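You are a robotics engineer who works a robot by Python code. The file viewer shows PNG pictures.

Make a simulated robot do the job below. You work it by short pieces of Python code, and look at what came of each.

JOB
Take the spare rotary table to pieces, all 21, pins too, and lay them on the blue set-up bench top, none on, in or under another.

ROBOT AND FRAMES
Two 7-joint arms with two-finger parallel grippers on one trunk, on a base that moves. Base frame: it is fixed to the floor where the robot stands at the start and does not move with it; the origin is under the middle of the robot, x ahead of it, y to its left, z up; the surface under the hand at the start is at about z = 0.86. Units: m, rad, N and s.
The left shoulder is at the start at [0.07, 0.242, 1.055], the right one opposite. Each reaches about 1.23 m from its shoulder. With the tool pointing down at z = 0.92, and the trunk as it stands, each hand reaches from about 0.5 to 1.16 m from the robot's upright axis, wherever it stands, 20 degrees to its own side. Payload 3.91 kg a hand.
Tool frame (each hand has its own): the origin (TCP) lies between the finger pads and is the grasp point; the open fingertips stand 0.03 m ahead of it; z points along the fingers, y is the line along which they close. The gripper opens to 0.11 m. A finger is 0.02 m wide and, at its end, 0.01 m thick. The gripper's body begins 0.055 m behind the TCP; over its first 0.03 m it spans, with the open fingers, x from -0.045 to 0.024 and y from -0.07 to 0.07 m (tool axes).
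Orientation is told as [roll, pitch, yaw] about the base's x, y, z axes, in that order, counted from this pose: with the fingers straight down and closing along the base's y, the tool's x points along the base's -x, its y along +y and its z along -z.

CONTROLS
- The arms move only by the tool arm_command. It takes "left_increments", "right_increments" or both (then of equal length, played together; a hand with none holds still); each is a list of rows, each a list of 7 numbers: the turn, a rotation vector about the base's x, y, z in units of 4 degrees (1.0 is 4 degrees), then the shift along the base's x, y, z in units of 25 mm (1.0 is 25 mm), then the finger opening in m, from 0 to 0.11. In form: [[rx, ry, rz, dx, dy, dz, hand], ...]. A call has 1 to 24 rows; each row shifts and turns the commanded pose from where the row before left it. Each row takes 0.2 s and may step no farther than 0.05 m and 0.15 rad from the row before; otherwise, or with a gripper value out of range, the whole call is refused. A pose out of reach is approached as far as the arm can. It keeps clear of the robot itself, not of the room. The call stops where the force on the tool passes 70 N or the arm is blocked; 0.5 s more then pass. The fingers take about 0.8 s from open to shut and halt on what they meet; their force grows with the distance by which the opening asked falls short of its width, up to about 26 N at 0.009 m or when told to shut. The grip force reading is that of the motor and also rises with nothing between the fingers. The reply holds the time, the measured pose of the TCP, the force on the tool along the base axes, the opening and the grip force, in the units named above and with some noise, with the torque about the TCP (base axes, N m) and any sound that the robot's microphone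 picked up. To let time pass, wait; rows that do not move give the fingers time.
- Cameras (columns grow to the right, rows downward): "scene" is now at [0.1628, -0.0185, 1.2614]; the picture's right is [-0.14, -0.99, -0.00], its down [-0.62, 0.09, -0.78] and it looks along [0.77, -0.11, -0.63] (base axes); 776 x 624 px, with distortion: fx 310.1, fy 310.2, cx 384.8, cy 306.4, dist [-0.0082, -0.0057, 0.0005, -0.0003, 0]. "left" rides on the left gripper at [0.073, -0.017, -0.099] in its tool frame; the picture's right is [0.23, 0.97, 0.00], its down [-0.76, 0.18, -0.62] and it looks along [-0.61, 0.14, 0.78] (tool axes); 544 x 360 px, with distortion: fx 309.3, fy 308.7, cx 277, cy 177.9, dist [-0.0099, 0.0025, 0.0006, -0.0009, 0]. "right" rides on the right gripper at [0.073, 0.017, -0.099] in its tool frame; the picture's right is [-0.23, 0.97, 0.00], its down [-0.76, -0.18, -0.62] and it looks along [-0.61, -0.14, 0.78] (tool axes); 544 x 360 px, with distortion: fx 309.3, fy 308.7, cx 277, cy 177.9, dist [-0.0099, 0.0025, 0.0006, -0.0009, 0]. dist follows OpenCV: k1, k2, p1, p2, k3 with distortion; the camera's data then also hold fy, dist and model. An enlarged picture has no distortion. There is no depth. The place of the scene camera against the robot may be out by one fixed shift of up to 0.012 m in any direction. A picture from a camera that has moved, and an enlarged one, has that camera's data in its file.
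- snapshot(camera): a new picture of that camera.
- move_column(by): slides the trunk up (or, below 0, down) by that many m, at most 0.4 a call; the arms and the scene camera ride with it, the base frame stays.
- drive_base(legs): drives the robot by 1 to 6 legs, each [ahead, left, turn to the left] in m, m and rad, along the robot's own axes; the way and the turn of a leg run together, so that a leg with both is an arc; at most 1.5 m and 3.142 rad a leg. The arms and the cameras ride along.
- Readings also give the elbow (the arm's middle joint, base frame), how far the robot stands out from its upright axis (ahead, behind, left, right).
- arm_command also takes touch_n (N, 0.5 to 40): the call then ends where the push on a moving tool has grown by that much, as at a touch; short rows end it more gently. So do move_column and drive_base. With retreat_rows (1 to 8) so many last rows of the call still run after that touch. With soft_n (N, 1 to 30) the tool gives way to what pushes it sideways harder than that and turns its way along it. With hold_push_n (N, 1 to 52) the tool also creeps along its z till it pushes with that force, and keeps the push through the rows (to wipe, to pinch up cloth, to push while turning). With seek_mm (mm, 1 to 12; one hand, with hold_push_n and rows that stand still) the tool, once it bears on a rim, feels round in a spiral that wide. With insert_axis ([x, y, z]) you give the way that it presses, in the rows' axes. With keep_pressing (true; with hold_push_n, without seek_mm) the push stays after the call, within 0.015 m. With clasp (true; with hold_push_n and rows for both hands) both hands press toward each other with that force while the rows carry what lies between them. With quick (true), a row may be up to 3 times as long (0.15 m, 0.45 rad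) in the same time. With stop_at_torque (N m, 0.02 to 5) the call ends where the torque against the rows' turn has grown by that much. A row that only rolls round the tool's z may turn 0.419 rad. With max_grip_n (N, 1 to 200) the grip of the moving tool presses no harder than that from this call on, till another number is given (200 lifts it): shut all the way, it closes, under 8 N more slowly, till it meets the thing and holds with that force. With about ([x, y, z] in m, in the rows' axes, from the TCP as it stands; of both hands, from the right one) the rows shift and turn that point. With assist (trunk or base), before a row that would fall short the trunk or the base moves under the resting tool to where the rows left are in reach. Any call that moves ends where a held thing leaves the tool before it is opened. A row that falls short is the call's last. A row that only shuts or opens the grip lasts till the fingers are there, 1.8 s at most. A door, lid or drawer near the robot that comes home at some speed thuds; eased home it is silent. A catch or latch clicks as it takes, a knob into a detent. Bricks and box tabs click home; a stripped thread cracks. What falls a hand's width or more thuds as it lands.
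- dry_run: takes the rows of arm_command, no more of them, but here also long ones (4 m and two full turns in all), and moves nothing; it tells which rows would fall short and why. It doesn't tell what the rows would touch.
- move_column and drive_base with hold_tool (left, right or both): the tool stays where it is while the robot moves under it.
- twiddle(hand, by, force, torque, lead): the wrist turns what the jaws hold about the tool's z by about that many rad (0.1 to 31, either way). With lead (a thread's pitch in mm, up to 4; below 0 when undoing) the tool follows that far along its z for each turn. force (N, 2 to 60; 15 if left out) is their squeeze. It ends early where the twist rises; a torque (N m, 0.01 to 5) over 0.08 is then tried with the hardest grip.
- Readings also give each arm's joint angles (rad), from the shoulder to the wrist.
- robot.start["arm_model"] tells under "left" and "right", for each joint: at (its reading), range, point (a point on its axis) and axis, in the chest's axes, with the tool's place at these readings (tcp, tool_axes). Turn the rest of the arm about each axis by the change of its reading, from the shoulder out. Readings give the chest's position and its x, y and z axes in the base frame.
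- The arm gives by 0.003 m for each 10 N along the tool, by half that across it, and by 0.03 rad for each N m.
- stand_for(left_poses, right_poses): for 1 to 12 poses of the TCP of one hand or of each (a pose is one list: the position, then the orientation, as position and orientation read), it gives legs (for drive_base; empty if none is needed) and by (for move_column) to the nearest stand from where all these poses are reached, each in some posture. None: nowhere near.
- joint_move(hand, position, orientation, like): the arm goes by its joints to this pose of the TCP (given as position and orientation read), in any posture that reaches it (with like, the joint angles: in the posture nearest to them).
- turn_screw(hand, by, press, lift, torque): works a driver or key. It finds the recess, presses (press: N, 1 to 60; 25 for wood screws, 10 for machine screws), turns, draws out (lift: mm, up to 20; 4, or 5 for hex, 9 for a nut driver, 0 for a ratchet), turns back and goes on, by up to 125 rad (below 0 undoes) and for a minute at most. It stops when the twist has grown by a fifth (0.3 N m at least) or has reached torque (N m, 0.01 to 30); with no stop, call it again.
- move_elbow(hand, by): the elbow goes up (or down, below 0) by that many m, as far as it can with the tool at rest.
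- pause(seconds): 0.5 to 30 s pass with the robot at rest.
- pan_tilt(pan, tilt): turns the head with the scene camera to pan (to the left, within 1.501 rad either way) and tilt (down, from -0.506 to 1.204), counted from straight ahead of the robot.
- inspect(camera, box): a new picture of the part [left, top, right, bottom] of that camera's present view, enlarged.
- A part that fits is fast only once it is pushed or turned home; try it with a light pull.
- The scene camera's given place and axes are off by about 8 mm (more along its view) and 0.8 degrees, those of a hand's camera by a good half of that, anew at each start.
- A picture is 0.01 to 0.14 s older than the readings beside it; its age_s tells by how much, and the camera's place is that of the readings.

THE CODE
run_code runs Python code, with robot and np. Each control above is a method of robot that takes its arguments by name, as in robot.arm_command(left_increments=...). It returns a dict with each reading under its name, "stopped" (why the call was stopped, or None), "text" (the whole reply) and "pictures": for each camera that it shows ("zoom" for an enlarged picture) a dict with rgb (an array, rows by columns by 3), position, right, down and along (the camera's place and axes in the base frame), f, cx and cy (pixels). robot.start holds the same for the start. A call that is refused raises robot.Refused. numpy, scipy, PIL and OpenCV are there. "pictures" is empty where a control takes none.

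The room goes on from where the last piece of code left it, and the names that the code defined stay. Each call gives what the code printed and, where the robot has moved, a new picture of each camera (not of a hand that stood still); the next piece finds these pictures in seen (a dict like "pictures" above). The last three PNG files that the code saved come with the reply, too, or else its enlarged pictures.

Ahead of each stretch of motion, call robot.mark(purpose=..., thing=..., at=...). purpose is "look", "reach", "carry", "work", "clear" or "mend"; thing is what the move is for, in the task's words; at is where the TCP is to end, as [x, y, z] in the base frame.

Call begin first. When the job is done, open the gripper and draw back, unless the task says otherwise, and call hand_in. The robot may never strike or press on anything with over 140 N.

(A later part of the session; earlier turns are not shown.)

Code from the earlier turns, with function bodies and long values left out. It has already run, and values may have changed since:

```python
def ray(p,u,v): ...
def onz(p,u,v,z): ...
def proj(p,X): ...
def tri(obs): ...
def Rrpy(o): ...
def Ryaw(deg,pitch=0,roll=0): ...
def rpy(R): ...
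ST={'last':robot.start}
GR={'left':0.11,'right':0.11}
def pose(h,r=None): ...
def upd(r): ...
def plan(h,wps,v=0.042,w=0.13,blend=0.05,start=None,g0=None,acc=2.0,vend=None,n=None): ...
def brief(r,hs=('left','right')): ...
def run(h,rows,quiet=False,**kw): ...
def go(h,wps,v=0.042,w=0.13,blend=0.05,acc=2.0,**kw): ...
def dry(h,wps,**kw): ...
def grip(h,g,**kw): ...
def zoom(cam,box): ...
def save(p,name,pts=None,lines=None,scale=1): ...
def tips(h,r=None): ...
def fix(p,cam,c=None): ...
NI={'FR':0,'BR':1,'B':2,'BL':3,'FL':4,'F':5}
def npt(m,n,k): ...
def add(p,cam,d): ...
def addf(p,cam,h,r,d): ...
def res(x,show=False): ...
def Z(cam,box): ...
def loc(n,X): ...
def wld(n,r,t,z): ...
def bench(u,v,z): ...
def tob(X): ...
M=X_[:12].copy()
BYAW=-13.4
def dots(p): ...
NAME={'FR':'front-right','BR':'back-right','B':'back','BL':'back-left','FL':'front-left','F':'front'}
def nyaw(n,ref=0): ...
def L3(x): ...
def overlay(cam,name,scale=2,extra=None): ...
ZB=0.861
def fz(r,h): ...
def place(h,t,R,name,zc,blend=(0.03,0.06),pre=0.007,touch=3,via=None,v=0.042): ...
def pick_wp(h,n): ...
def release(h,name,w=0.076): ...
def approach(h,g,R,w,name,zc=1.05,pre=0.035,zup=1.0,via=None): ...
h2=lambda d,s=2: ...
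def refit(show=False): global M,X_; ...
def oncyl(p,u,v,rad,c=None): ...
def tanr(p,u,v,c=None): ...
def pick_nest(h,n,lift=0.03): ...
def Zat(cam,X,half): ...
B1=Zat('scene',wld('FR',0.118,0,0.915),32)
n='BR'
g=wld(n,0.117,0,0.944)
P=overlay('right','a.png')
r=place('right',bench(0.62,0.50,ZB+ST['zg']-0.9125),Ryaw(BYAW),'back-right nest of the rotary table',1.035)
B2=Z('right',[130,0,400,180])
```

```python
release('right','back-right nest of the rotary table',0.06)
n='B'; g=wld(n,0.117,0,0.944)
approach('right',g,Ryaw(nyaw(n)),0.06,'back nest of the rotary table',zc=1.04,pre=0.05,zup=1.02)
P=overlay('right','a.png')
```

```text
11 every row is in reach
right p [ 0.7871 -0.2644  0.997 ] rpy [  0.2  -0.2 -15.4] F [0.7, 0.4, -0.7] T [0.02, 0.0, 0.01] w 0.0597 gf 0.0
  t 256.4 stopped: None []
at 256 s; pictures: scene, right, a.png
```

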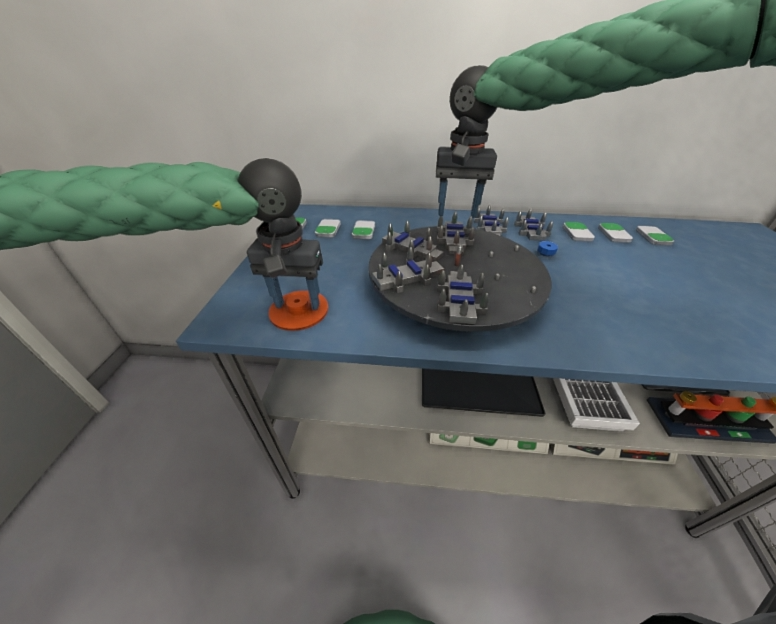

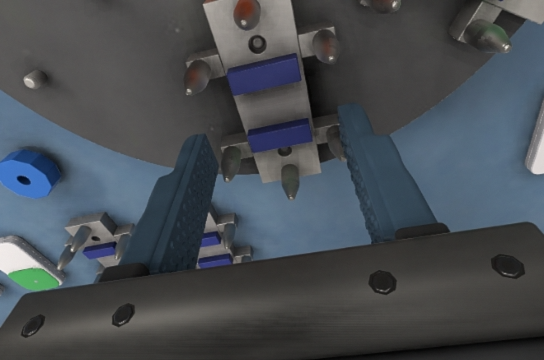

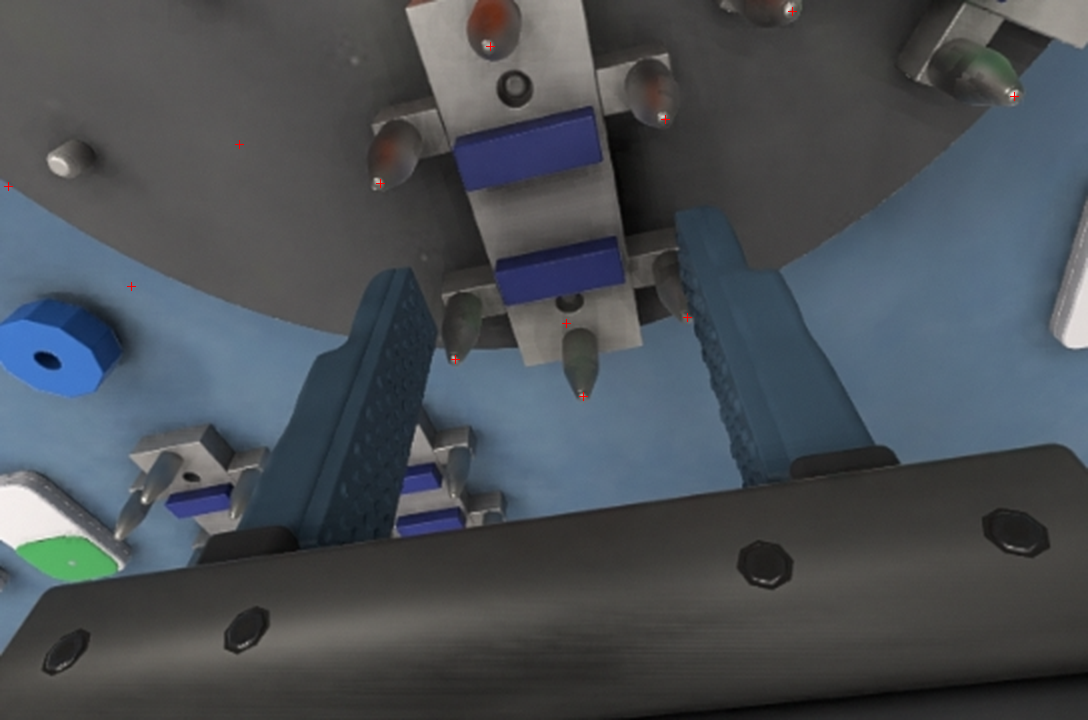

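```python
r=pick_nest('right','B',0.02)
assert not r['stopped']
r=place('right',bench(0.51,0.51,ZB+ST['zg']-0.9125),Ryaw(BYAW),'back nest of the rotary table',1.02,touch=4)
assert r['stopped']
release('right','back nest of the rotary table',0.06)
n='FL'; g=wld(n,0.117,0,0.944)
approach('left',g,Ryaw(nyaw(n)),0.06,'front-left nest of the rotary table',zc=1.04,pre=0.05,zup=1.01)
P=overlay('left','a.png')
```

```text
right p [ 0.787  -0.2679  0.9423] rpy [  0.2  -0.2 -15.4] F [0.0, 0.7, 0.0] T [-0.03, -0.02, 0.0] w 0.0597 gf 0.1
  t 257.6 stopped: None []
right p [ 0.7867 -0.2672  0.9426] rpy [  0.2  -0.2 -15.4] F [-0.9, 1.5, 1.2] T [0.13, -0.16, 0.06] w 0.0418 gf 26.8
  t 258.7 stopped: None []
right p [ 0.7883 -0.2684  0.9621] rpy [ -0.1  -0.2 -15.4] F [-0.8, -0.5, -2.7] T [0.0, 0.02, -0.01] w 0.0418 gf 26.0
  t 260.1 stopped: None []
10 right hand would fall short: row 9 (row 9: joint 1, 2 at its end (1 is at the shoulder); short by 0.02 m and 0.0 rad; another posture of the arm reaches the last pose; with assist the robot looks for a place from which the rows are in reach)
Traceback (most recent call last):
  File "code45", line 4, in <module>
    r=place('right',bench(0.51,0.51,ZB+ST['zg']-0.9125),Ryaw(BYAW),'back nest of the rotary table',1.02,touch=4)
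  File "code21", line 10, in place
    if 'every row' not in d['text']: raise RuntimeError('reach')
                                     ^^^^^^^^^^^^^^^^^^^^^^^^^^^
RuntimeError: reach
at 260 s; pictures: scene, right
```

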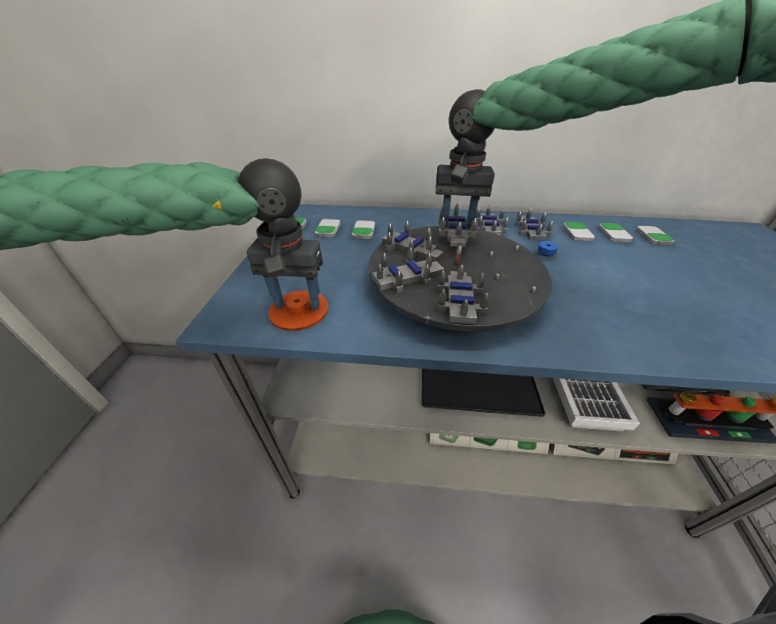

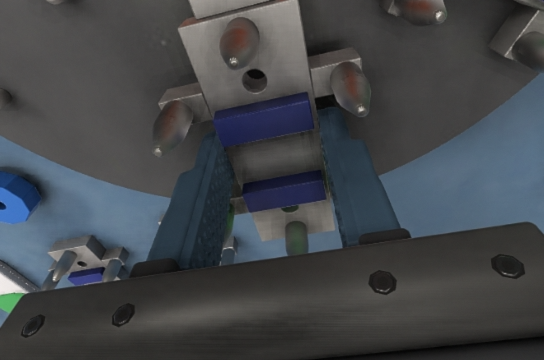

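```python
print(ST['last']['right_joint angles'],ST['last']['right_elbow'])
p,_=pose('right')
for u,v in ((0.51,0.51),(0.51,0.495),(0.515,0.485)):
  for vv in (0.042,0.025):
    t=bench(u,v,0.891)
    print(u,v,vv,end=' '); dry('right',[(np.r_[p[:2],1.0],None,None),(np.r_[t[:2],0.99],Ryaw(BYAW),None),(t-[0,0,0.004],None,None)],blend=[0.03,0.05],v=vv)
```

```text
[-0.86, 2.433, 0.777, 1.775, 2.044, -1.22, 1.04] [0.4123, -0.5765, 1.3121]
0.51 0.51 0.042 10 right hand would fall short: row 8, 9 (row 8: joint 1, 2 at its end (1 is at the shoulder); short by 0.008 m and 0.0 rad; another posture of the arm reaches the last pose; with assist the robot looks for a place from which the rows are in reach)
0.51 0.51 0.025 14 right hand would fall short: row 12, 13 (row 12: joint 1, 2 at its end (1 is at the shoulder); short by 0.025 m and 0.0 rad; another posture of the arm reaches the last pose; with assist the robot looks for a place from which the rows are in reach)
0.51 0.495 0.042 9 every row is in reach
0.51 0.495 0.025 14 every row is in reach
0.515 0.485 0.042 9 every row is in reach
0.515 0.485 0.025 13 every row is in reach
at 260 s; pictures: scene
```

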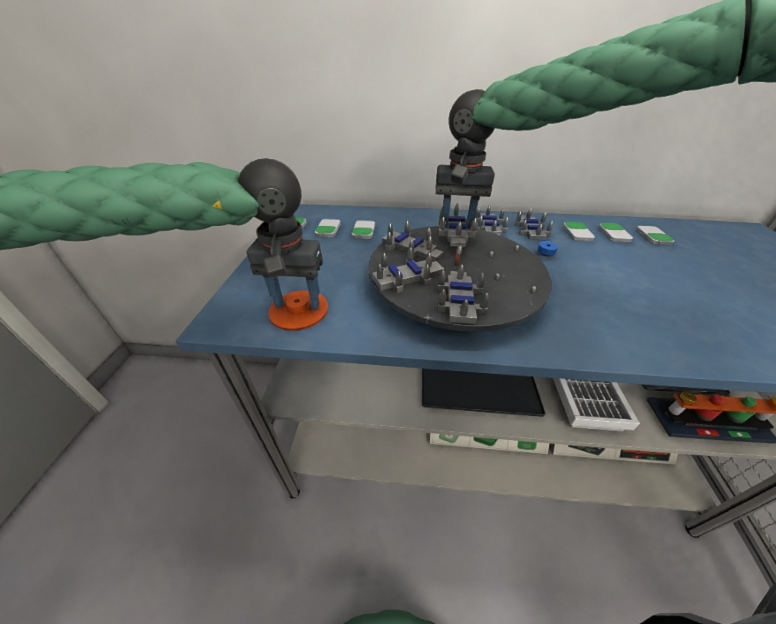

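```python
r=place('right',bench(0.513,0.492,ZB+ST['zg']-0.9125),Ryaw(BYAW),'back nest of the rotary table',1.01,touch=4,blend=(0.02,0.04),v=0.035)
assert r['stopped'] and abs(r['right_position'][2]-0.892)<0.005
release('right','back nest of the rotary table',0.06)
n='FL'; g=wld(n,0.117,0,0.944)
approach('left',g,Ryaw(nyaw(n)),0.06,'front-left nest of the rotary table',zc=1.04,pre=0.05,zup=1.01)
P=overlay('left','a.png')
```

```text
9 every row is in reach
right p [ 0.9435 -0.3186  0.8985] rpy [ -0.1   0.3 -13.4] F [-0.5, -0.1, -3.2] T [-0.03, 0.0, 0.02] w 0.0418 gf 25.3
  t 262.8 stopped: None []
right p [ 0.9443 -0.3185  0.892 ] rpy [ -0.2   0.3 -13.4] F [0.4, -0.2, -2.2] T [0.03, -0.03, -0.02] w 0.0418 gf 26.0
  t 263.9 stopped: stopped in row 3 (right hand): the force on the tool changed by as much as was asked; the commanded pose now lies on the row's line, as far along as the tool got []
14 every row is in reach
left p [ 0.6448 -0.1238  0.9947] rpy [ -0.1   0.1 -75.1] F [-0.1, -0.4, 0.6] T [0.01, 0.02, -0.02] w 0.0593 gf 0.2
  t 267.8 stopped: None []
at 268 s; pictures: scene, right, left, a.png
```

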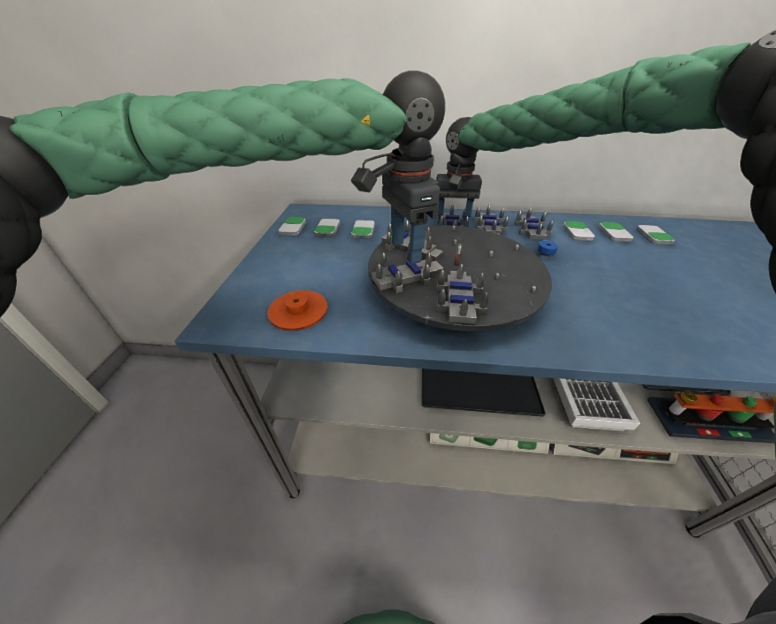

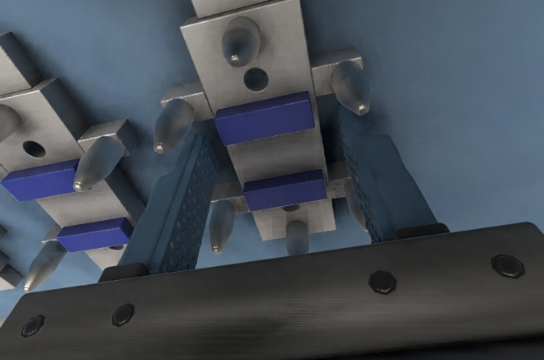

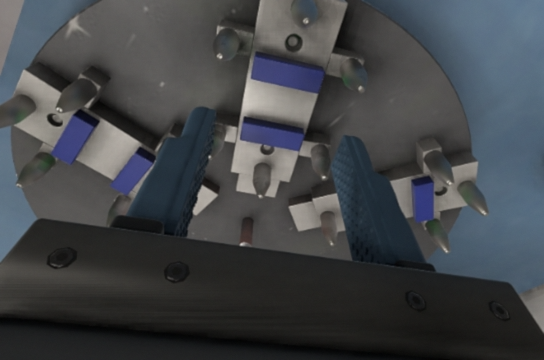

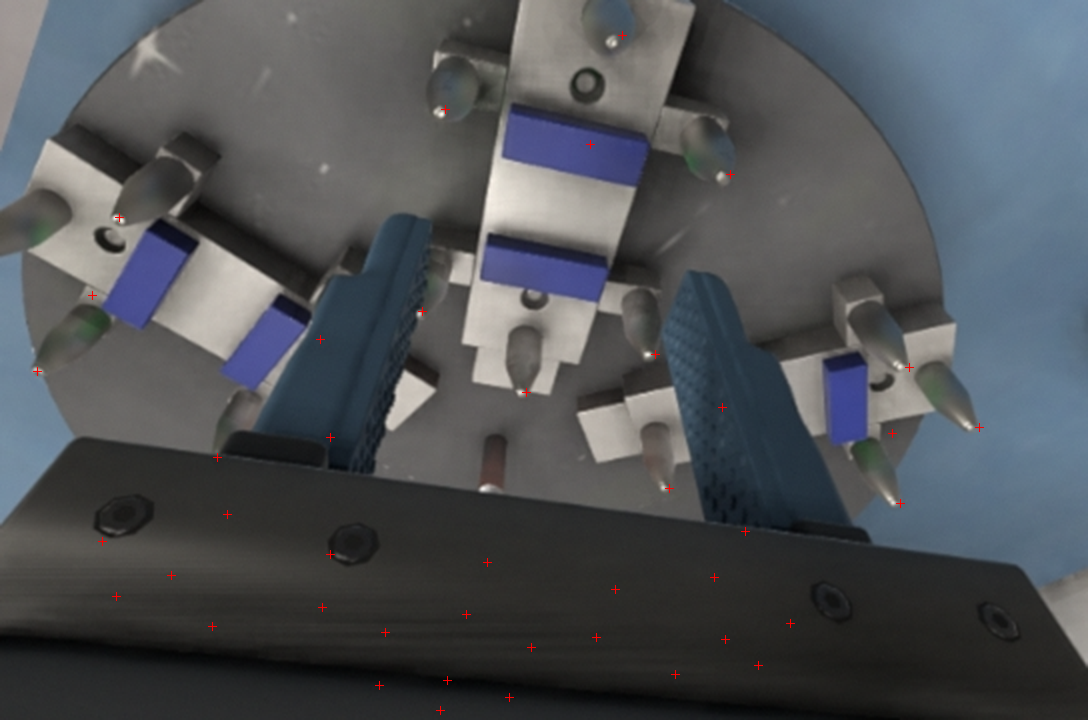

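```python
def offs(P,n,d,s=2):
    E=np.array([onz(P,*uv,M[3])-npt(M,n,k) for k,uv in h2(d,s).items()]); print(E[:,:2].T*1000); return E.mean(0)
off=offs(P,'FL',{'so-':(722,178),'so+':(439,112),'si-':(648,355),'si+':(419,313),'O':(612,41),'I':(523,392)})
def pick_nest(h,n,lift=0.02,off=np.zeros(3)):
    g=wld(n,0.117,0,0.9445)+off
    robot.mark(purpose='reach',thing=NAME[n]+' nest of the rotary table',at=L3(g))
    r=go(h,[(g,Ryaw(nyaw(n)),None)],v=0.018)
    if r['stopped']: raise RuntimeError(r['stopped'])
    r=grip(h,0.0)
    if not 0.036<r[h+'_gripper_width']<0.044: raise RuntimeError('width')
    p,R=pose(h); ST['zg']=p[2]
    robot.mark(purpose='carry',thing=NAME[n]+' nest of the rotary table',at=L3(p+[0,0,lift]))
    return go(h,[(p+[0,0,lift],None,None)],v=0.008,touch_n=18)
r=pick_nest('left','FL',0.02,off); assert not r['stopped']
r=place('left',bench(0.075,0.28,ZB+ST['zg']-0.9125),Ryaw(BYAW),'front-left nest of the rotary table',1.03,touch=4)
assert r['stopped'] and abs(r['left_position'][2]-0.892)<0.006
release('left','front-left nest of the rotary table',0.06)
n='BL'; g=wld(n,0.117,0,0.944)
approach('left',g,Ryaw(nyaw(n)),0.06,'back-left nest of the rotary table',zc=1.04,pre=0.05,zup=1.01)
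P=overlay('left','a.png')
```

```text
[[-1.4321 -1.1583 -1.7618 -0.6617 -1.3654 -0.9413]
 [-1.598  -1.1672 -1.2915 -0.7742 -1.8555 -0.3452]]
left p [ 0.6443 -0.1238  0.9426] rpy [ -0.3  -0.2 -75.5] F [-0.3, -0.3, -0.8] T [0.02, -0.01, 0.02] w 0.0593 gf 0.0
  t 269.1 stopped: None []
left p [ 0.6443 -0.1238  0.9431] rpy [ -0.1  -0.2 -75.6] F [0.0, 0.9, 2.5] T [0.09, 0.07, 0.01] w 0.0416 gf 25.6
  t 270.4 stopped: None []
left p [ 0.6458 -0.1224  0.9635] rpy [ -0.1  -0.2 -75.5] F [-0.3, 0.3, -2.8] T [0.0, 0.01, -0.03] w 0.0416 gf 26.2
  t 271.8 stopped: None []
15 every row is in reach
left p [0.8394 0.154  0.8979] rpy [  0.1   0.1 -13.6] F [-0.1, -0.5, -2.1] T [-0.01, -0.01, -0.02] w 0.0416 gf 26.7
  t 275.6 stopped: None []
left p [0.8396 0.1555 0.8923] rpy [  0.   -0.3 -13.6] F [0.2, -0.9, -1.7] T [-0.03, -0.07, 0.02] w 0.0416 gf 26.2
  t 277.0 stopped: stopped in row 4 (left hand): the force on the tool changed by as much as was asked; the commanded pose now lies on the row's line, as far along as the tool got []
14 every row is in reach
left p [ 0.7599 -0.1514  0.9923] rpy [-0.1  0.3 44.9] F [-0.4, 0.3, 0.1] T [0.02, 0.0, 0.0] w 0.0596 gf 0.1
  t 281.6 stopped: None []
at 282 s; pictures: scene, left, a.png
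```

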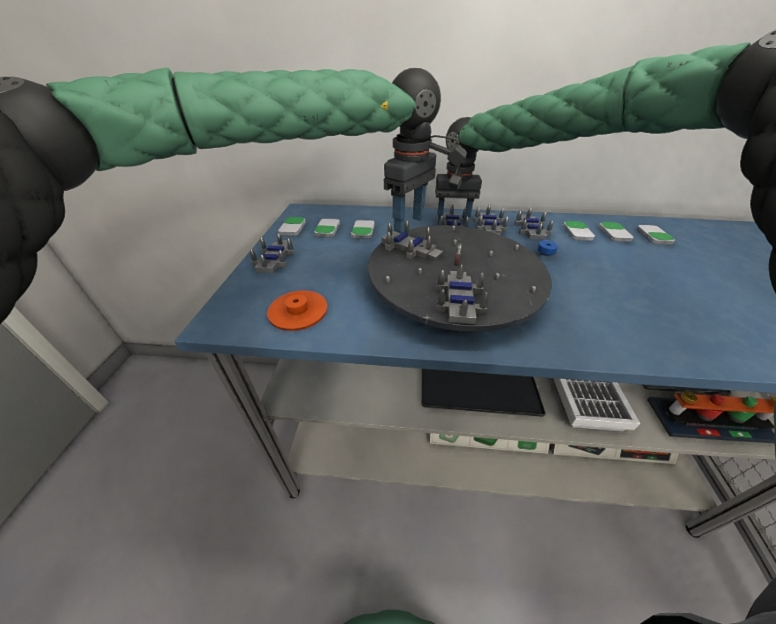

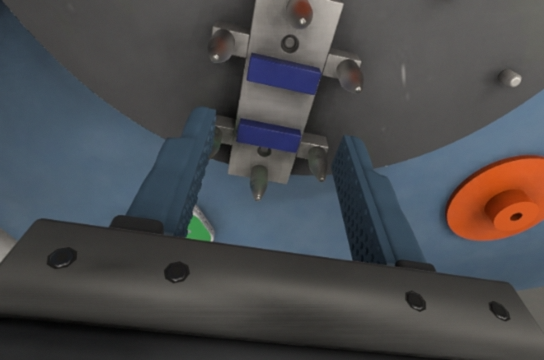

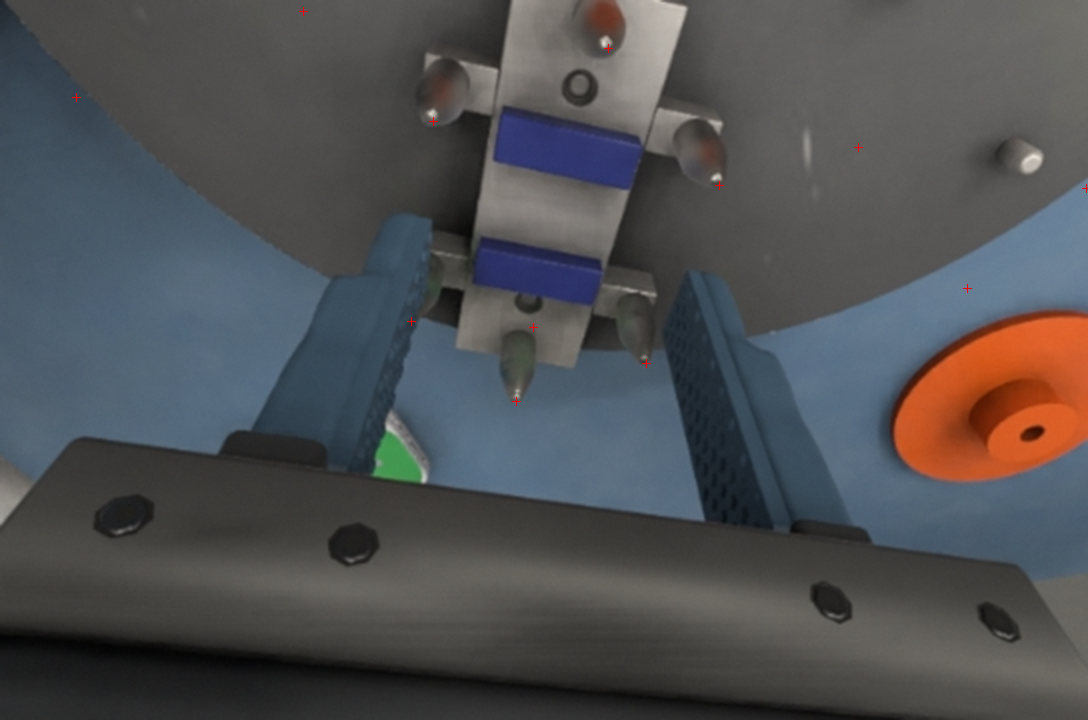

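```python
off=offs(P,'BL',{'I':(606,42),'si-':(432,114),'si+':(716,177),'so+':(644,358),'O':(516,395)})
r=pick_nest('left','BL',0.02,off); assert not r['stopped']
r=place('left',bench(0.19,0.285,ZB+ST['zg']-0.9125),Ryaw(BYAW),'back-left nest of the rotary table',1.02,touch=4)
assert r['stopped'] and abs(r['left_position'][2]-0.892)<0.006
release('left','back-left nest of the rotary table',0.06)
n='F'; g=wld(n,0.117,0,0.944)
approach('left',g,Ryaw(nyaw(n)),0.06,'front nest of the rotary table',zc=1.04,pre=0.05,zup=1.01)
P=overlay('left','a.png')
```

```text
[[-0.0915 -0.7968 -0.1917 -0.4632 -1.3283]
 [-1.3129 -1.3317 -2.4704 -2.1961 -2.4405]]
left p [ 0.7564 -0.1588  0.9432] rpy [ 0.3  0.  44.4] F [-0.5, 0.7, 0.2] T [0.01, -0.01, 0.0] w 0.0596 gf 0.1
  t 283.1 stopped: None []
left p [ 0.7555 -0.1582  0.9436] rpy [ 0.3  0.  44.4] F [-1.9, 1.8, 0.3] T [0.15, 0.11, -0.06] w 0.0416 gf 26.2
  t 284.3 stopped: None []
left p [ 0.7564 -0.1571  0.9642] rpy [ 0.1  0.1 44.6] F [0.5, 0.2, -2.6] T [0.0, 0.0, 0.03] w 0.0416 gf 26.1
  t 285.9 stopped: None []
14 every row is in reach
left p [0.8178 0.0434 0.9001] rpy [  0.    0.  -13.2] F [-0.1, 0.5, -3.2] T [0.03, -0.03, 0.0] w 0.0416 gf 26.0
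  t 289.0 stopped: None []
left p [0.8195 0.0432 0.8939] rpy [  0.2   0.1 -13.3] F [0.3, -0.9, -0.8] T [0.06, -0.11, -0.05] w 0.0416 gf 26.1
  t 290.4 stopped: stopped in row 5 (left hand): the force on the tool changed by as much as was asked; the commanded pose now lies on the row's line, as far along as the tool got []
14 every row is in reach
left p [ 0.561  -0.2061  0.995 ] rpy [ -0.2  -0.3 -15.2] F [-0.4, 0.3, -0.1] T [-0.04, -0.03, 0.01] w 0.0598 gf 0.0
  t 294.4 stopped: None []
at 294 s; pictures: scene, left, a.png
```

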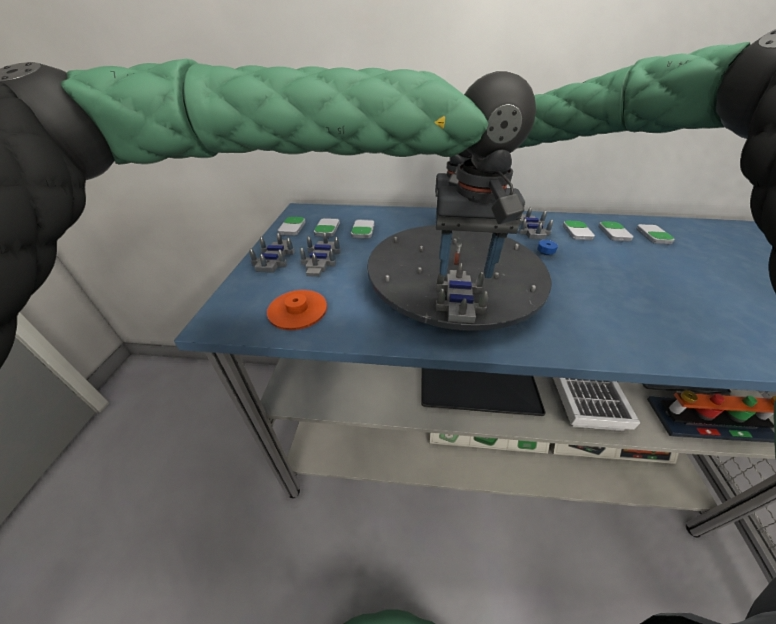

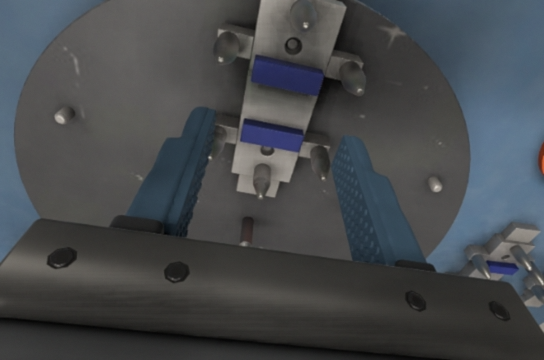

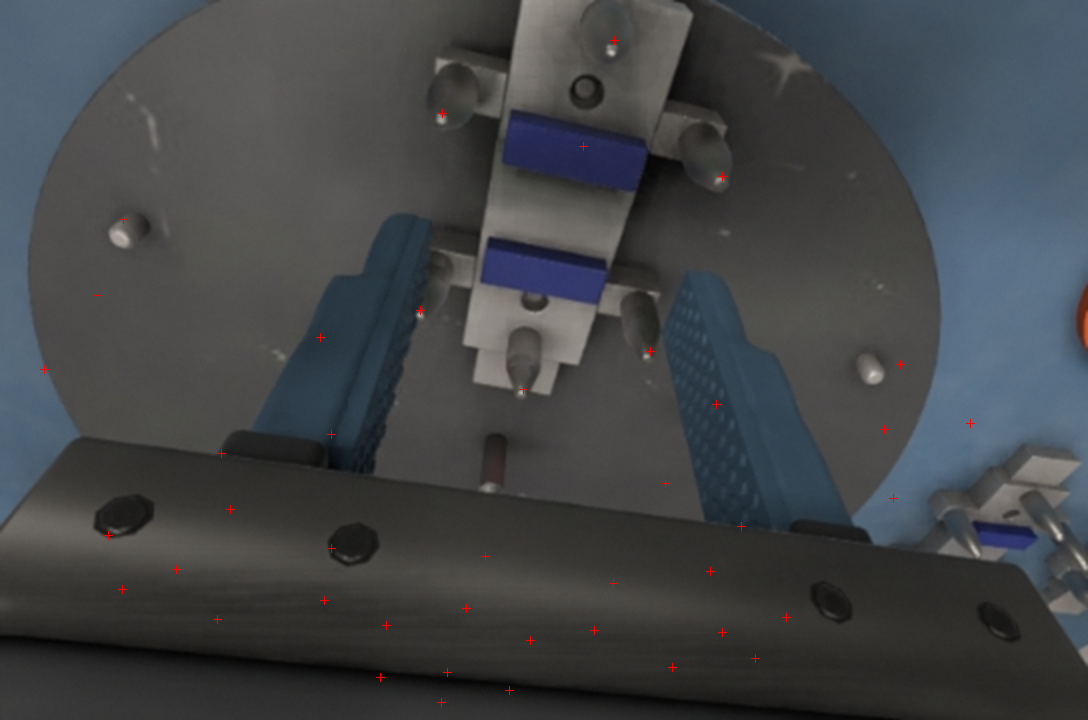

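```python
off=offs(P,'F',{'O':(611,50),'so+':(441,119),'so-':(719,181),'si+':(419,313),'si-':(647,355),'I':(521,392)})
r=pick_nest('left','F',0.02,off); assert not r['stopped']
r=place('left',bench(0.072,0.105,ZB+ST['zg']-0.9125),Ryaw(BYAW),'front nest of the rotary table',1.02,touch=4)
C2=Z('scene',[355,190,565,350]); save(C2,'a.png')
C3=Z('scene',[400,285,520,360]); save(C3,'b.png')
```

```text
[[ 1.8111  1.2717  1.1873  0.7735  1.2     1.0749]
 [-0.6621 -0.4367 -0.6769 -0.5658 -0.8446 -0.8026]]
left p [ 0.5634 -0.2055  0.9448] rpy [ -0.1   0.2 -15.2] F [0.1, -0.6, 0.6] T [0.0, -0.02, 0.02] w 0.0598 gf 0.2
  t 295.8 stopped: None []
left p [ 0.5632 -0.2056  0.945 ] rpy [ -0.1   0.5 -15.3] F [-0.4, 0.3, 2.0] T [0.16, 0.16, -0.05] w 0.0416 gf 25.5
  t 296.9 stopped: None []
left p [ 0.5631 -0.2064  0.9636] rpy [  0.    0.4 -15.3] F [-0.4, 0.5, -2.7] T [-0.02, 0.05, 0.0] w 0.0416 gf 26.1
  t 298.2 stopped: None []
15 every row is in reach
left p [0.6715 0.1996 0.9011] rpy [  0.   -0.1 -13.8] F [0.5, -0.8, -3.0] T [0.02, -0.02, -0.01] w 0.0416 gf 25.8
  t 302.4 stopped: None []
left p [0.6708 0.2    0.8961] rpy [  0.   -0.1 -13.8] F [-0.2, 0.4, -2.4] T [0.03, -0.01, 0.01] w 0.0416 gf 26.0
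  t 303.6 stopped: stopped in row 4 (left hand): the force on the tool changed by as much as was asked; the commanded pose now lies on the row's line, as far along as the tool got []
at 304 s; pictures: scene, left, a.png, b.png
```

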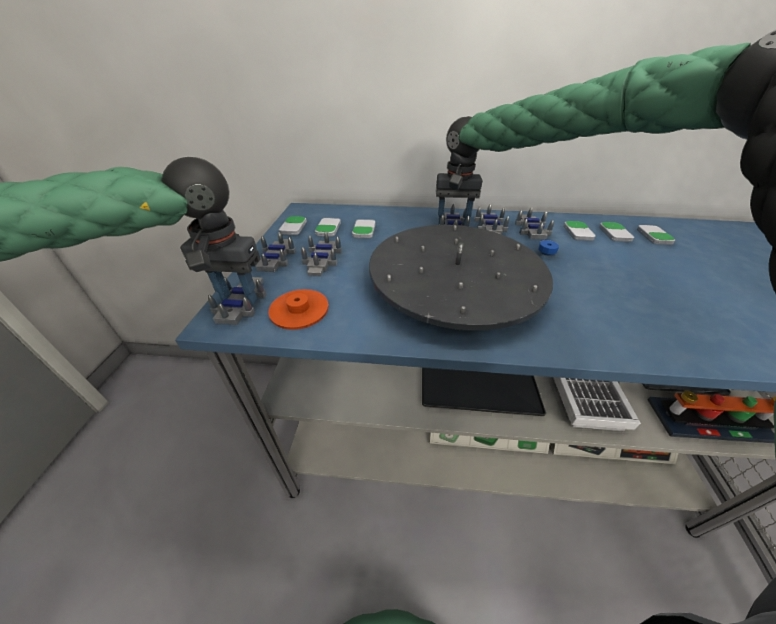

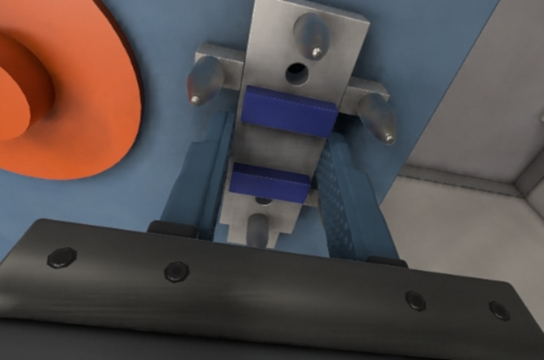

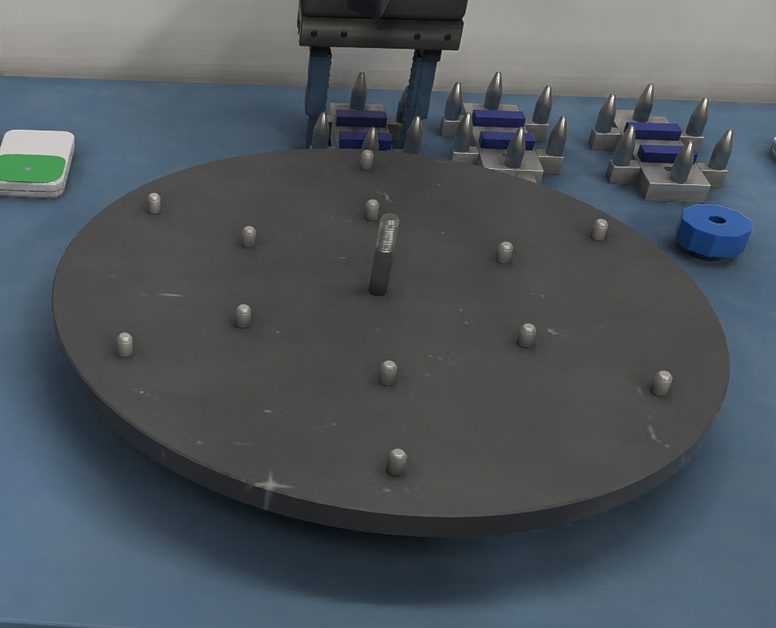

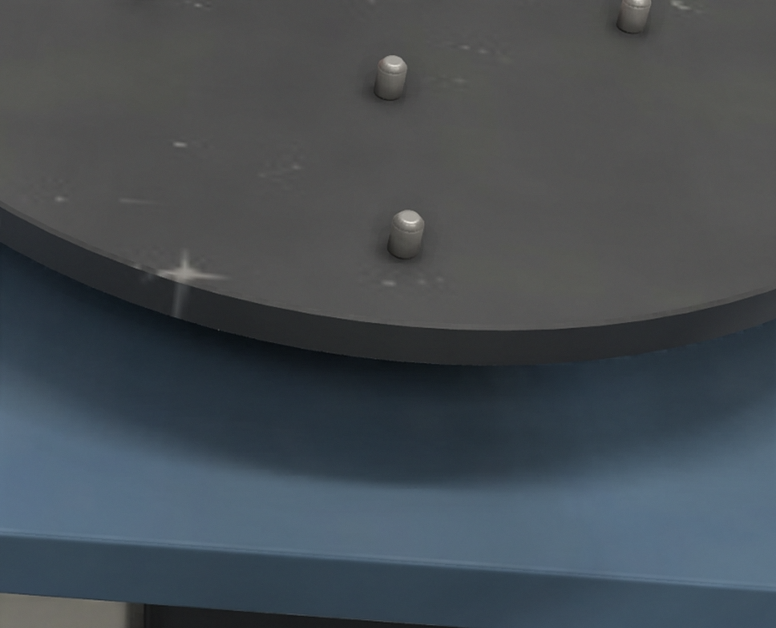

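```python
D={'F':[(397,453),(388,363)],'FR':[(664,374),(528,327)],'BR':[(601,221),(505,245)],'B':[(367,152),(372,202)],'BL':[(153,196),(249,229)],'FL':[(125,336),(243,307)]}
for z in (0.922,0.924):
    Pp=np.array([[onz(C2,*uv,z)[:2] for uv in D[n]] for n in NI]); c=Pp.reshape(-1,2).mean(0)
    print(z,c,np.linalg.norm(Pp-c,axis=2).T,np.degrees(np.arctan2(Pp[...,1]-c[1],Pp[...,0]-c[0])).T)
def bright(p,g=0.5,k=2.0): return (255*np.clip(k*np.array(p['rgb'])/255.,0,1)**g).astype(np.uint8)
C4=Z('scene',[405,305,475,350]); save(bright(C4),'a.png')
C5=Z('scene',[440,235,480,270]); save(C5,'b.png')
C6=Z('scene',[448,295,482,322]); save(C6,'c.png')
```

```text
0.922 [ 0.6729 -0.2351] [[0.1515 0.1521 0.1515 0.151  0.151  0.1515]
 [0.0837 0.083  0.0834 0.0833 0.0836 0.0828]] [[-135.3152  -75.2997  -15.4696   44.8589  104.59    164.4004]
 [-135.6103  -75.7631  -15.4234   44.6281  104.2604  164.3364]]
0.924 [ 0.6698 -0.2338] [[0.1506 0.1511 0.1506 0.1501 0.1501 0.1505]
 [0.0832 0.0825 0.0829 0.0828 0.083  0.0823]] [[-135.3152  -75.2997  -15.4696   44.8589  104.59    164.4004]
 [-135.6103  -75.7631  -15.4234   44.6281  104.2604  164.3364]]
at 304 s; pictures: a.png, b.png, c.png
```

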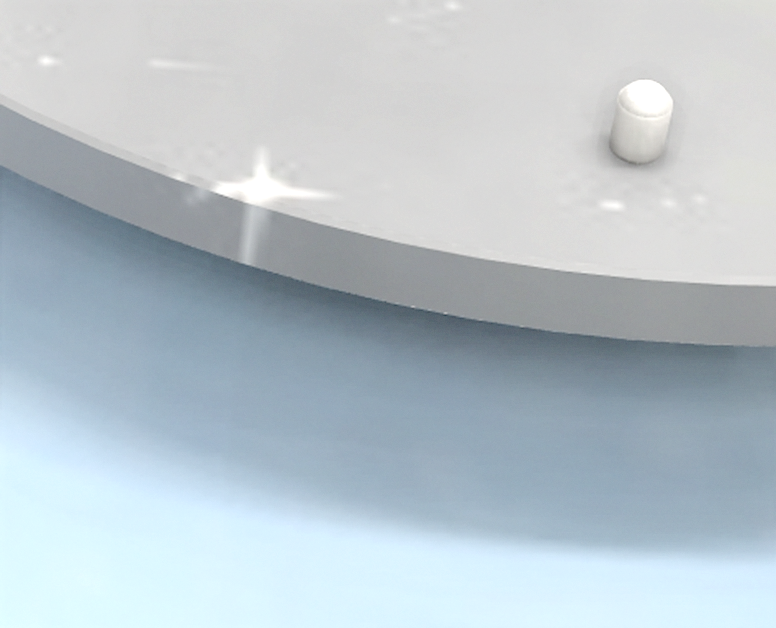

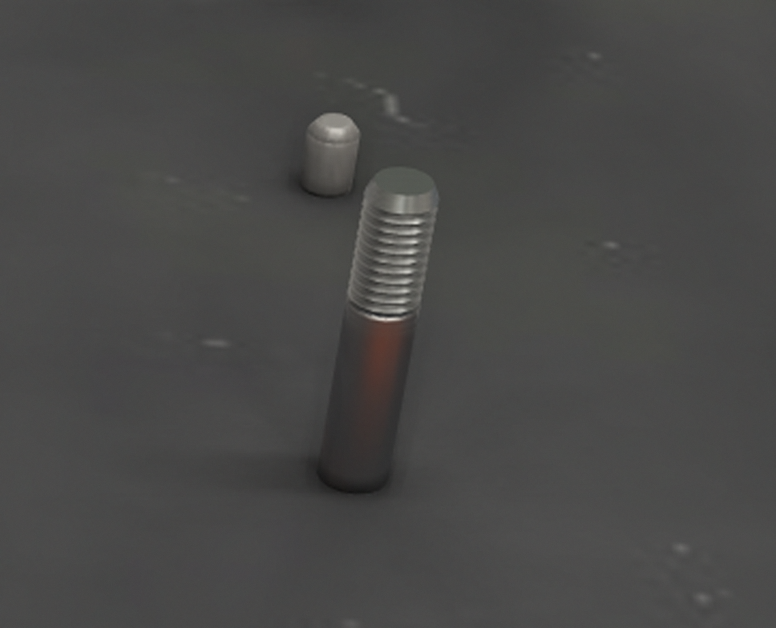

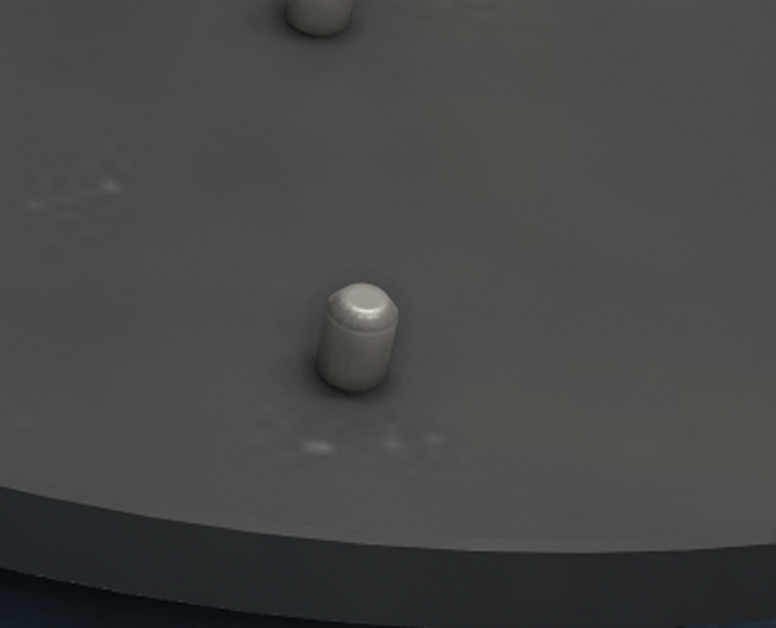

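```python
p,_=pose('left'); t=bench(0.235,0.035,0.945)
wps=[(np.r_[p[:2],0.99],None,None),(bench(0.17,0.05,1.0),Ryaw(-50,-28),0.09),(t,Ryaw(-70,-48),0.11)]
GR['left']=0.06
d=dry('left',wps,blend=[0.04,0.04])
if 'every row' in d['text']:
    release('left','front nest of the rotary table',0.06)
    robot.mark(purpose='look',thing='underside of the rotary table dial',at=L3(t))
    r=go('left',wps,blend=[0.04,0.04])
    U1=Zat('left',np.r_[M[:2],0.88],150); save(bright(U1,0.7,1.5),'a.png',scale=2)
```

```text
14 every row is in reach
left p [0.5642 0.0592 0.9447] rpy [ -0.8 -48.1 -69.1] F [0.7, 0.0, 0.3] T [-0.04, -0.02, 0.03] w 0.1088 gf 0.0
  t 307.6 stopped: None []
at 308 s; pictures: scene, left, a.png
```

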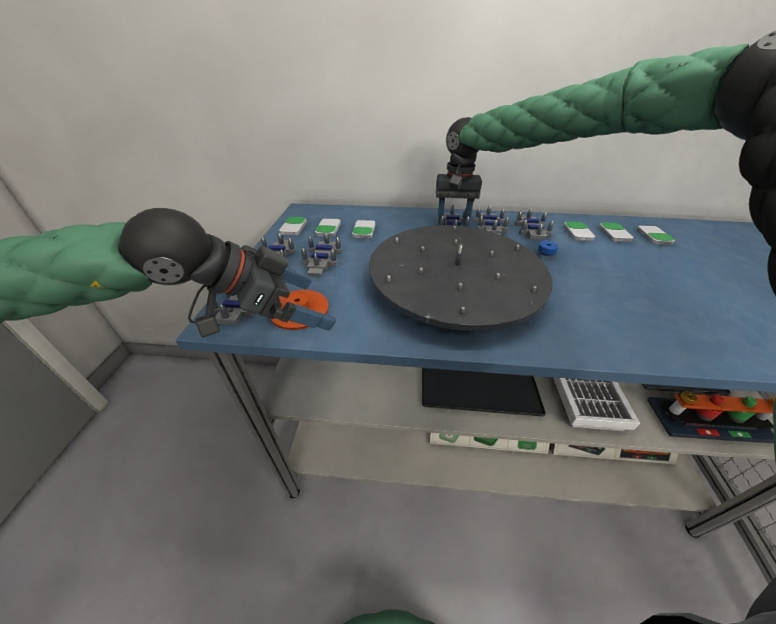

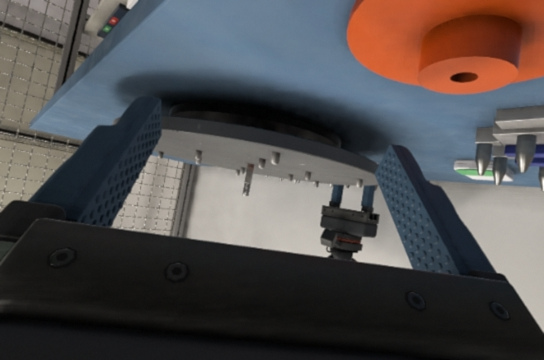

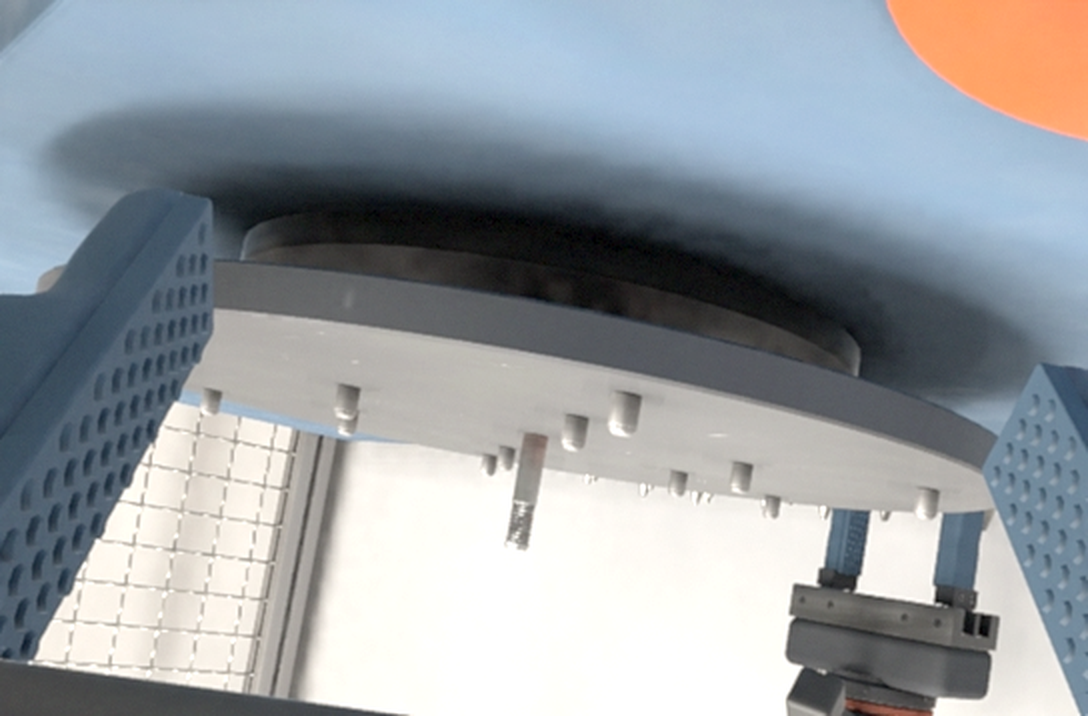

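```python
for nm,b in (('a.png',[150,85,250,151]),('b.png',[205,90,305,156]),('c.png',[265,105,365,171])):
    U=Z('left',b); save(bright(U,0.6,2.5)[::-1,::-1],nm,scale=1.8)
print('base r',tanr(U1,245/2,245/2),tanr(U1,860/2,360/2))
rb=0.122
print([oncyl(U1,u/2,v/2,rb) for u,v in ((545,262),(300,247),(800,330))])
```

```text
base r 0.1184754024734783 -0.12106938398829442
[array([ 0.6223, -0.1261,  0.8718]), array([ 0.5645, -0.1841,  0.8742]), array([ 0.7102, -0.1195,  0.8705])]
at 308 s; pictures: a.png, b.png, c.png
```

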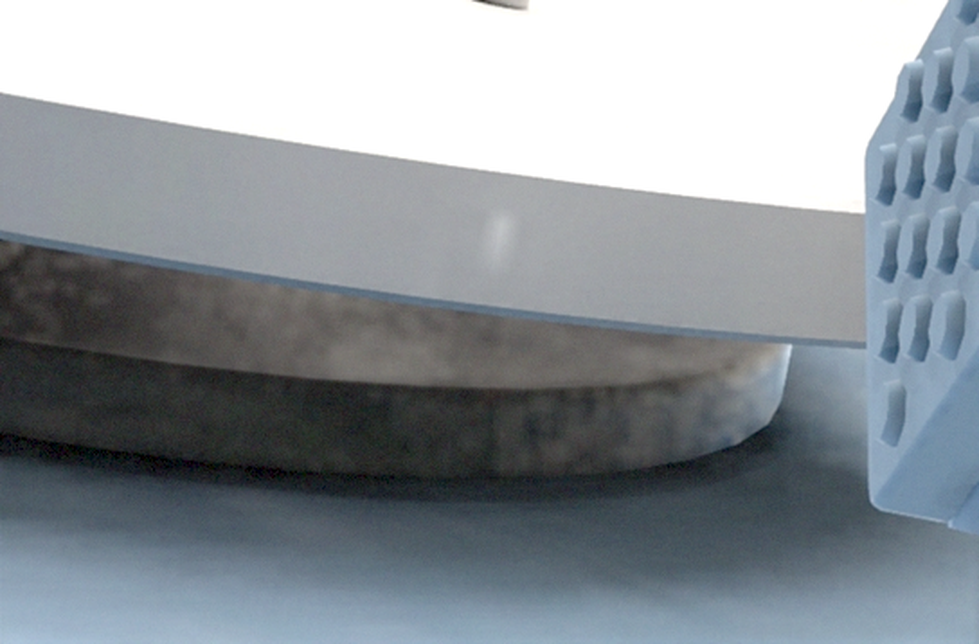

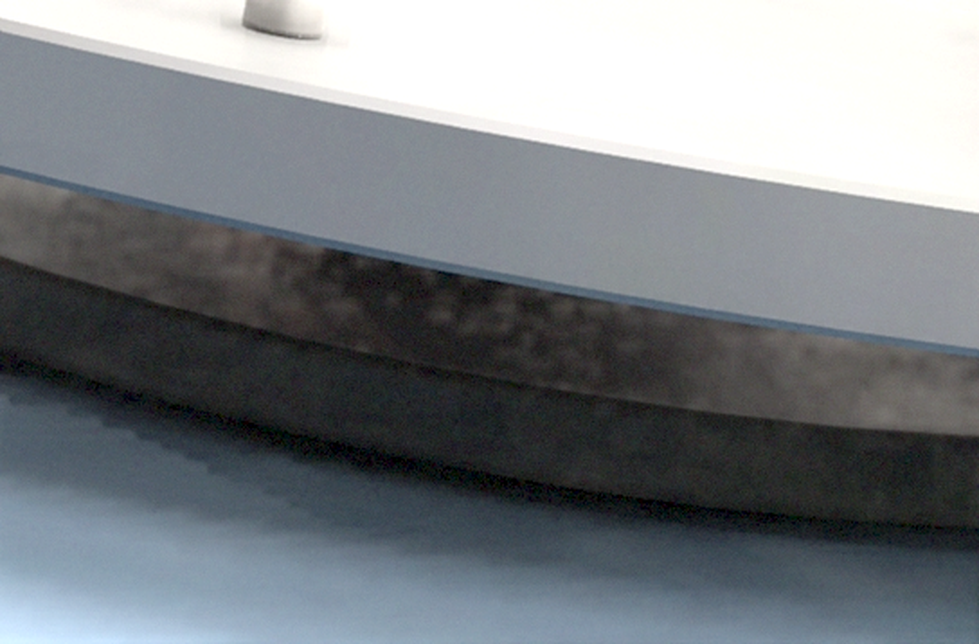

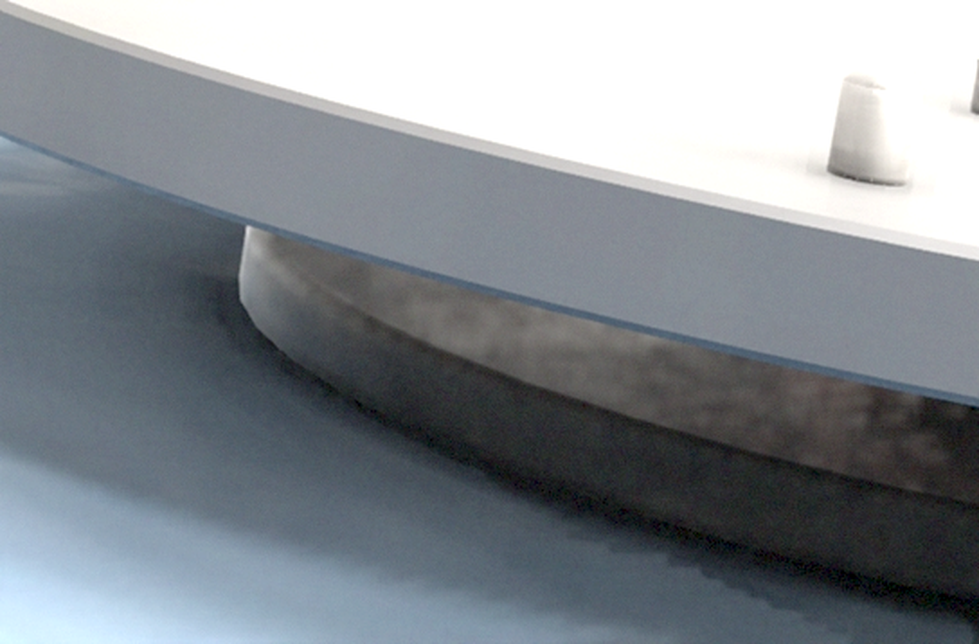

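```python
t=bench(0.235,0.03,0.925)
wps=[(t,Ryaw(-70,-66),0.11)]
d=dry('left',wps)
if 'every row' in d['text']:
    robot.mark(purpose='look',thing='underside of the rotary table dial',at=L3(t))
    r=go('left',wps,v=0.02,w=0.1)
    U1=Zat('left',np.r_[M[:2],0.885],130); save(bright(U1,0.7,1.5)[::-1,::-1],'a.png',scale=2); print(U1['position'])
    U2=Zat('left',np.r_[M[:2],0.885],60); save(bright(U2,0.6,2.0)[::-1,::-1],'b.png',scale=2)
```

```text
5 every row is in reach
left p [0.5586 0.0578 0.9258] rpy [  0.7 -65.8 -70.4] F [0.5, -0.2, -0.5] T [0.01, -0.03, -0.02] w 0.1088 gf 0.0
  t 309.2 stopped: None []
[0.4994 0.166  0.8966]
at 309 s; pictures: scene, left, a.png, b.png
```

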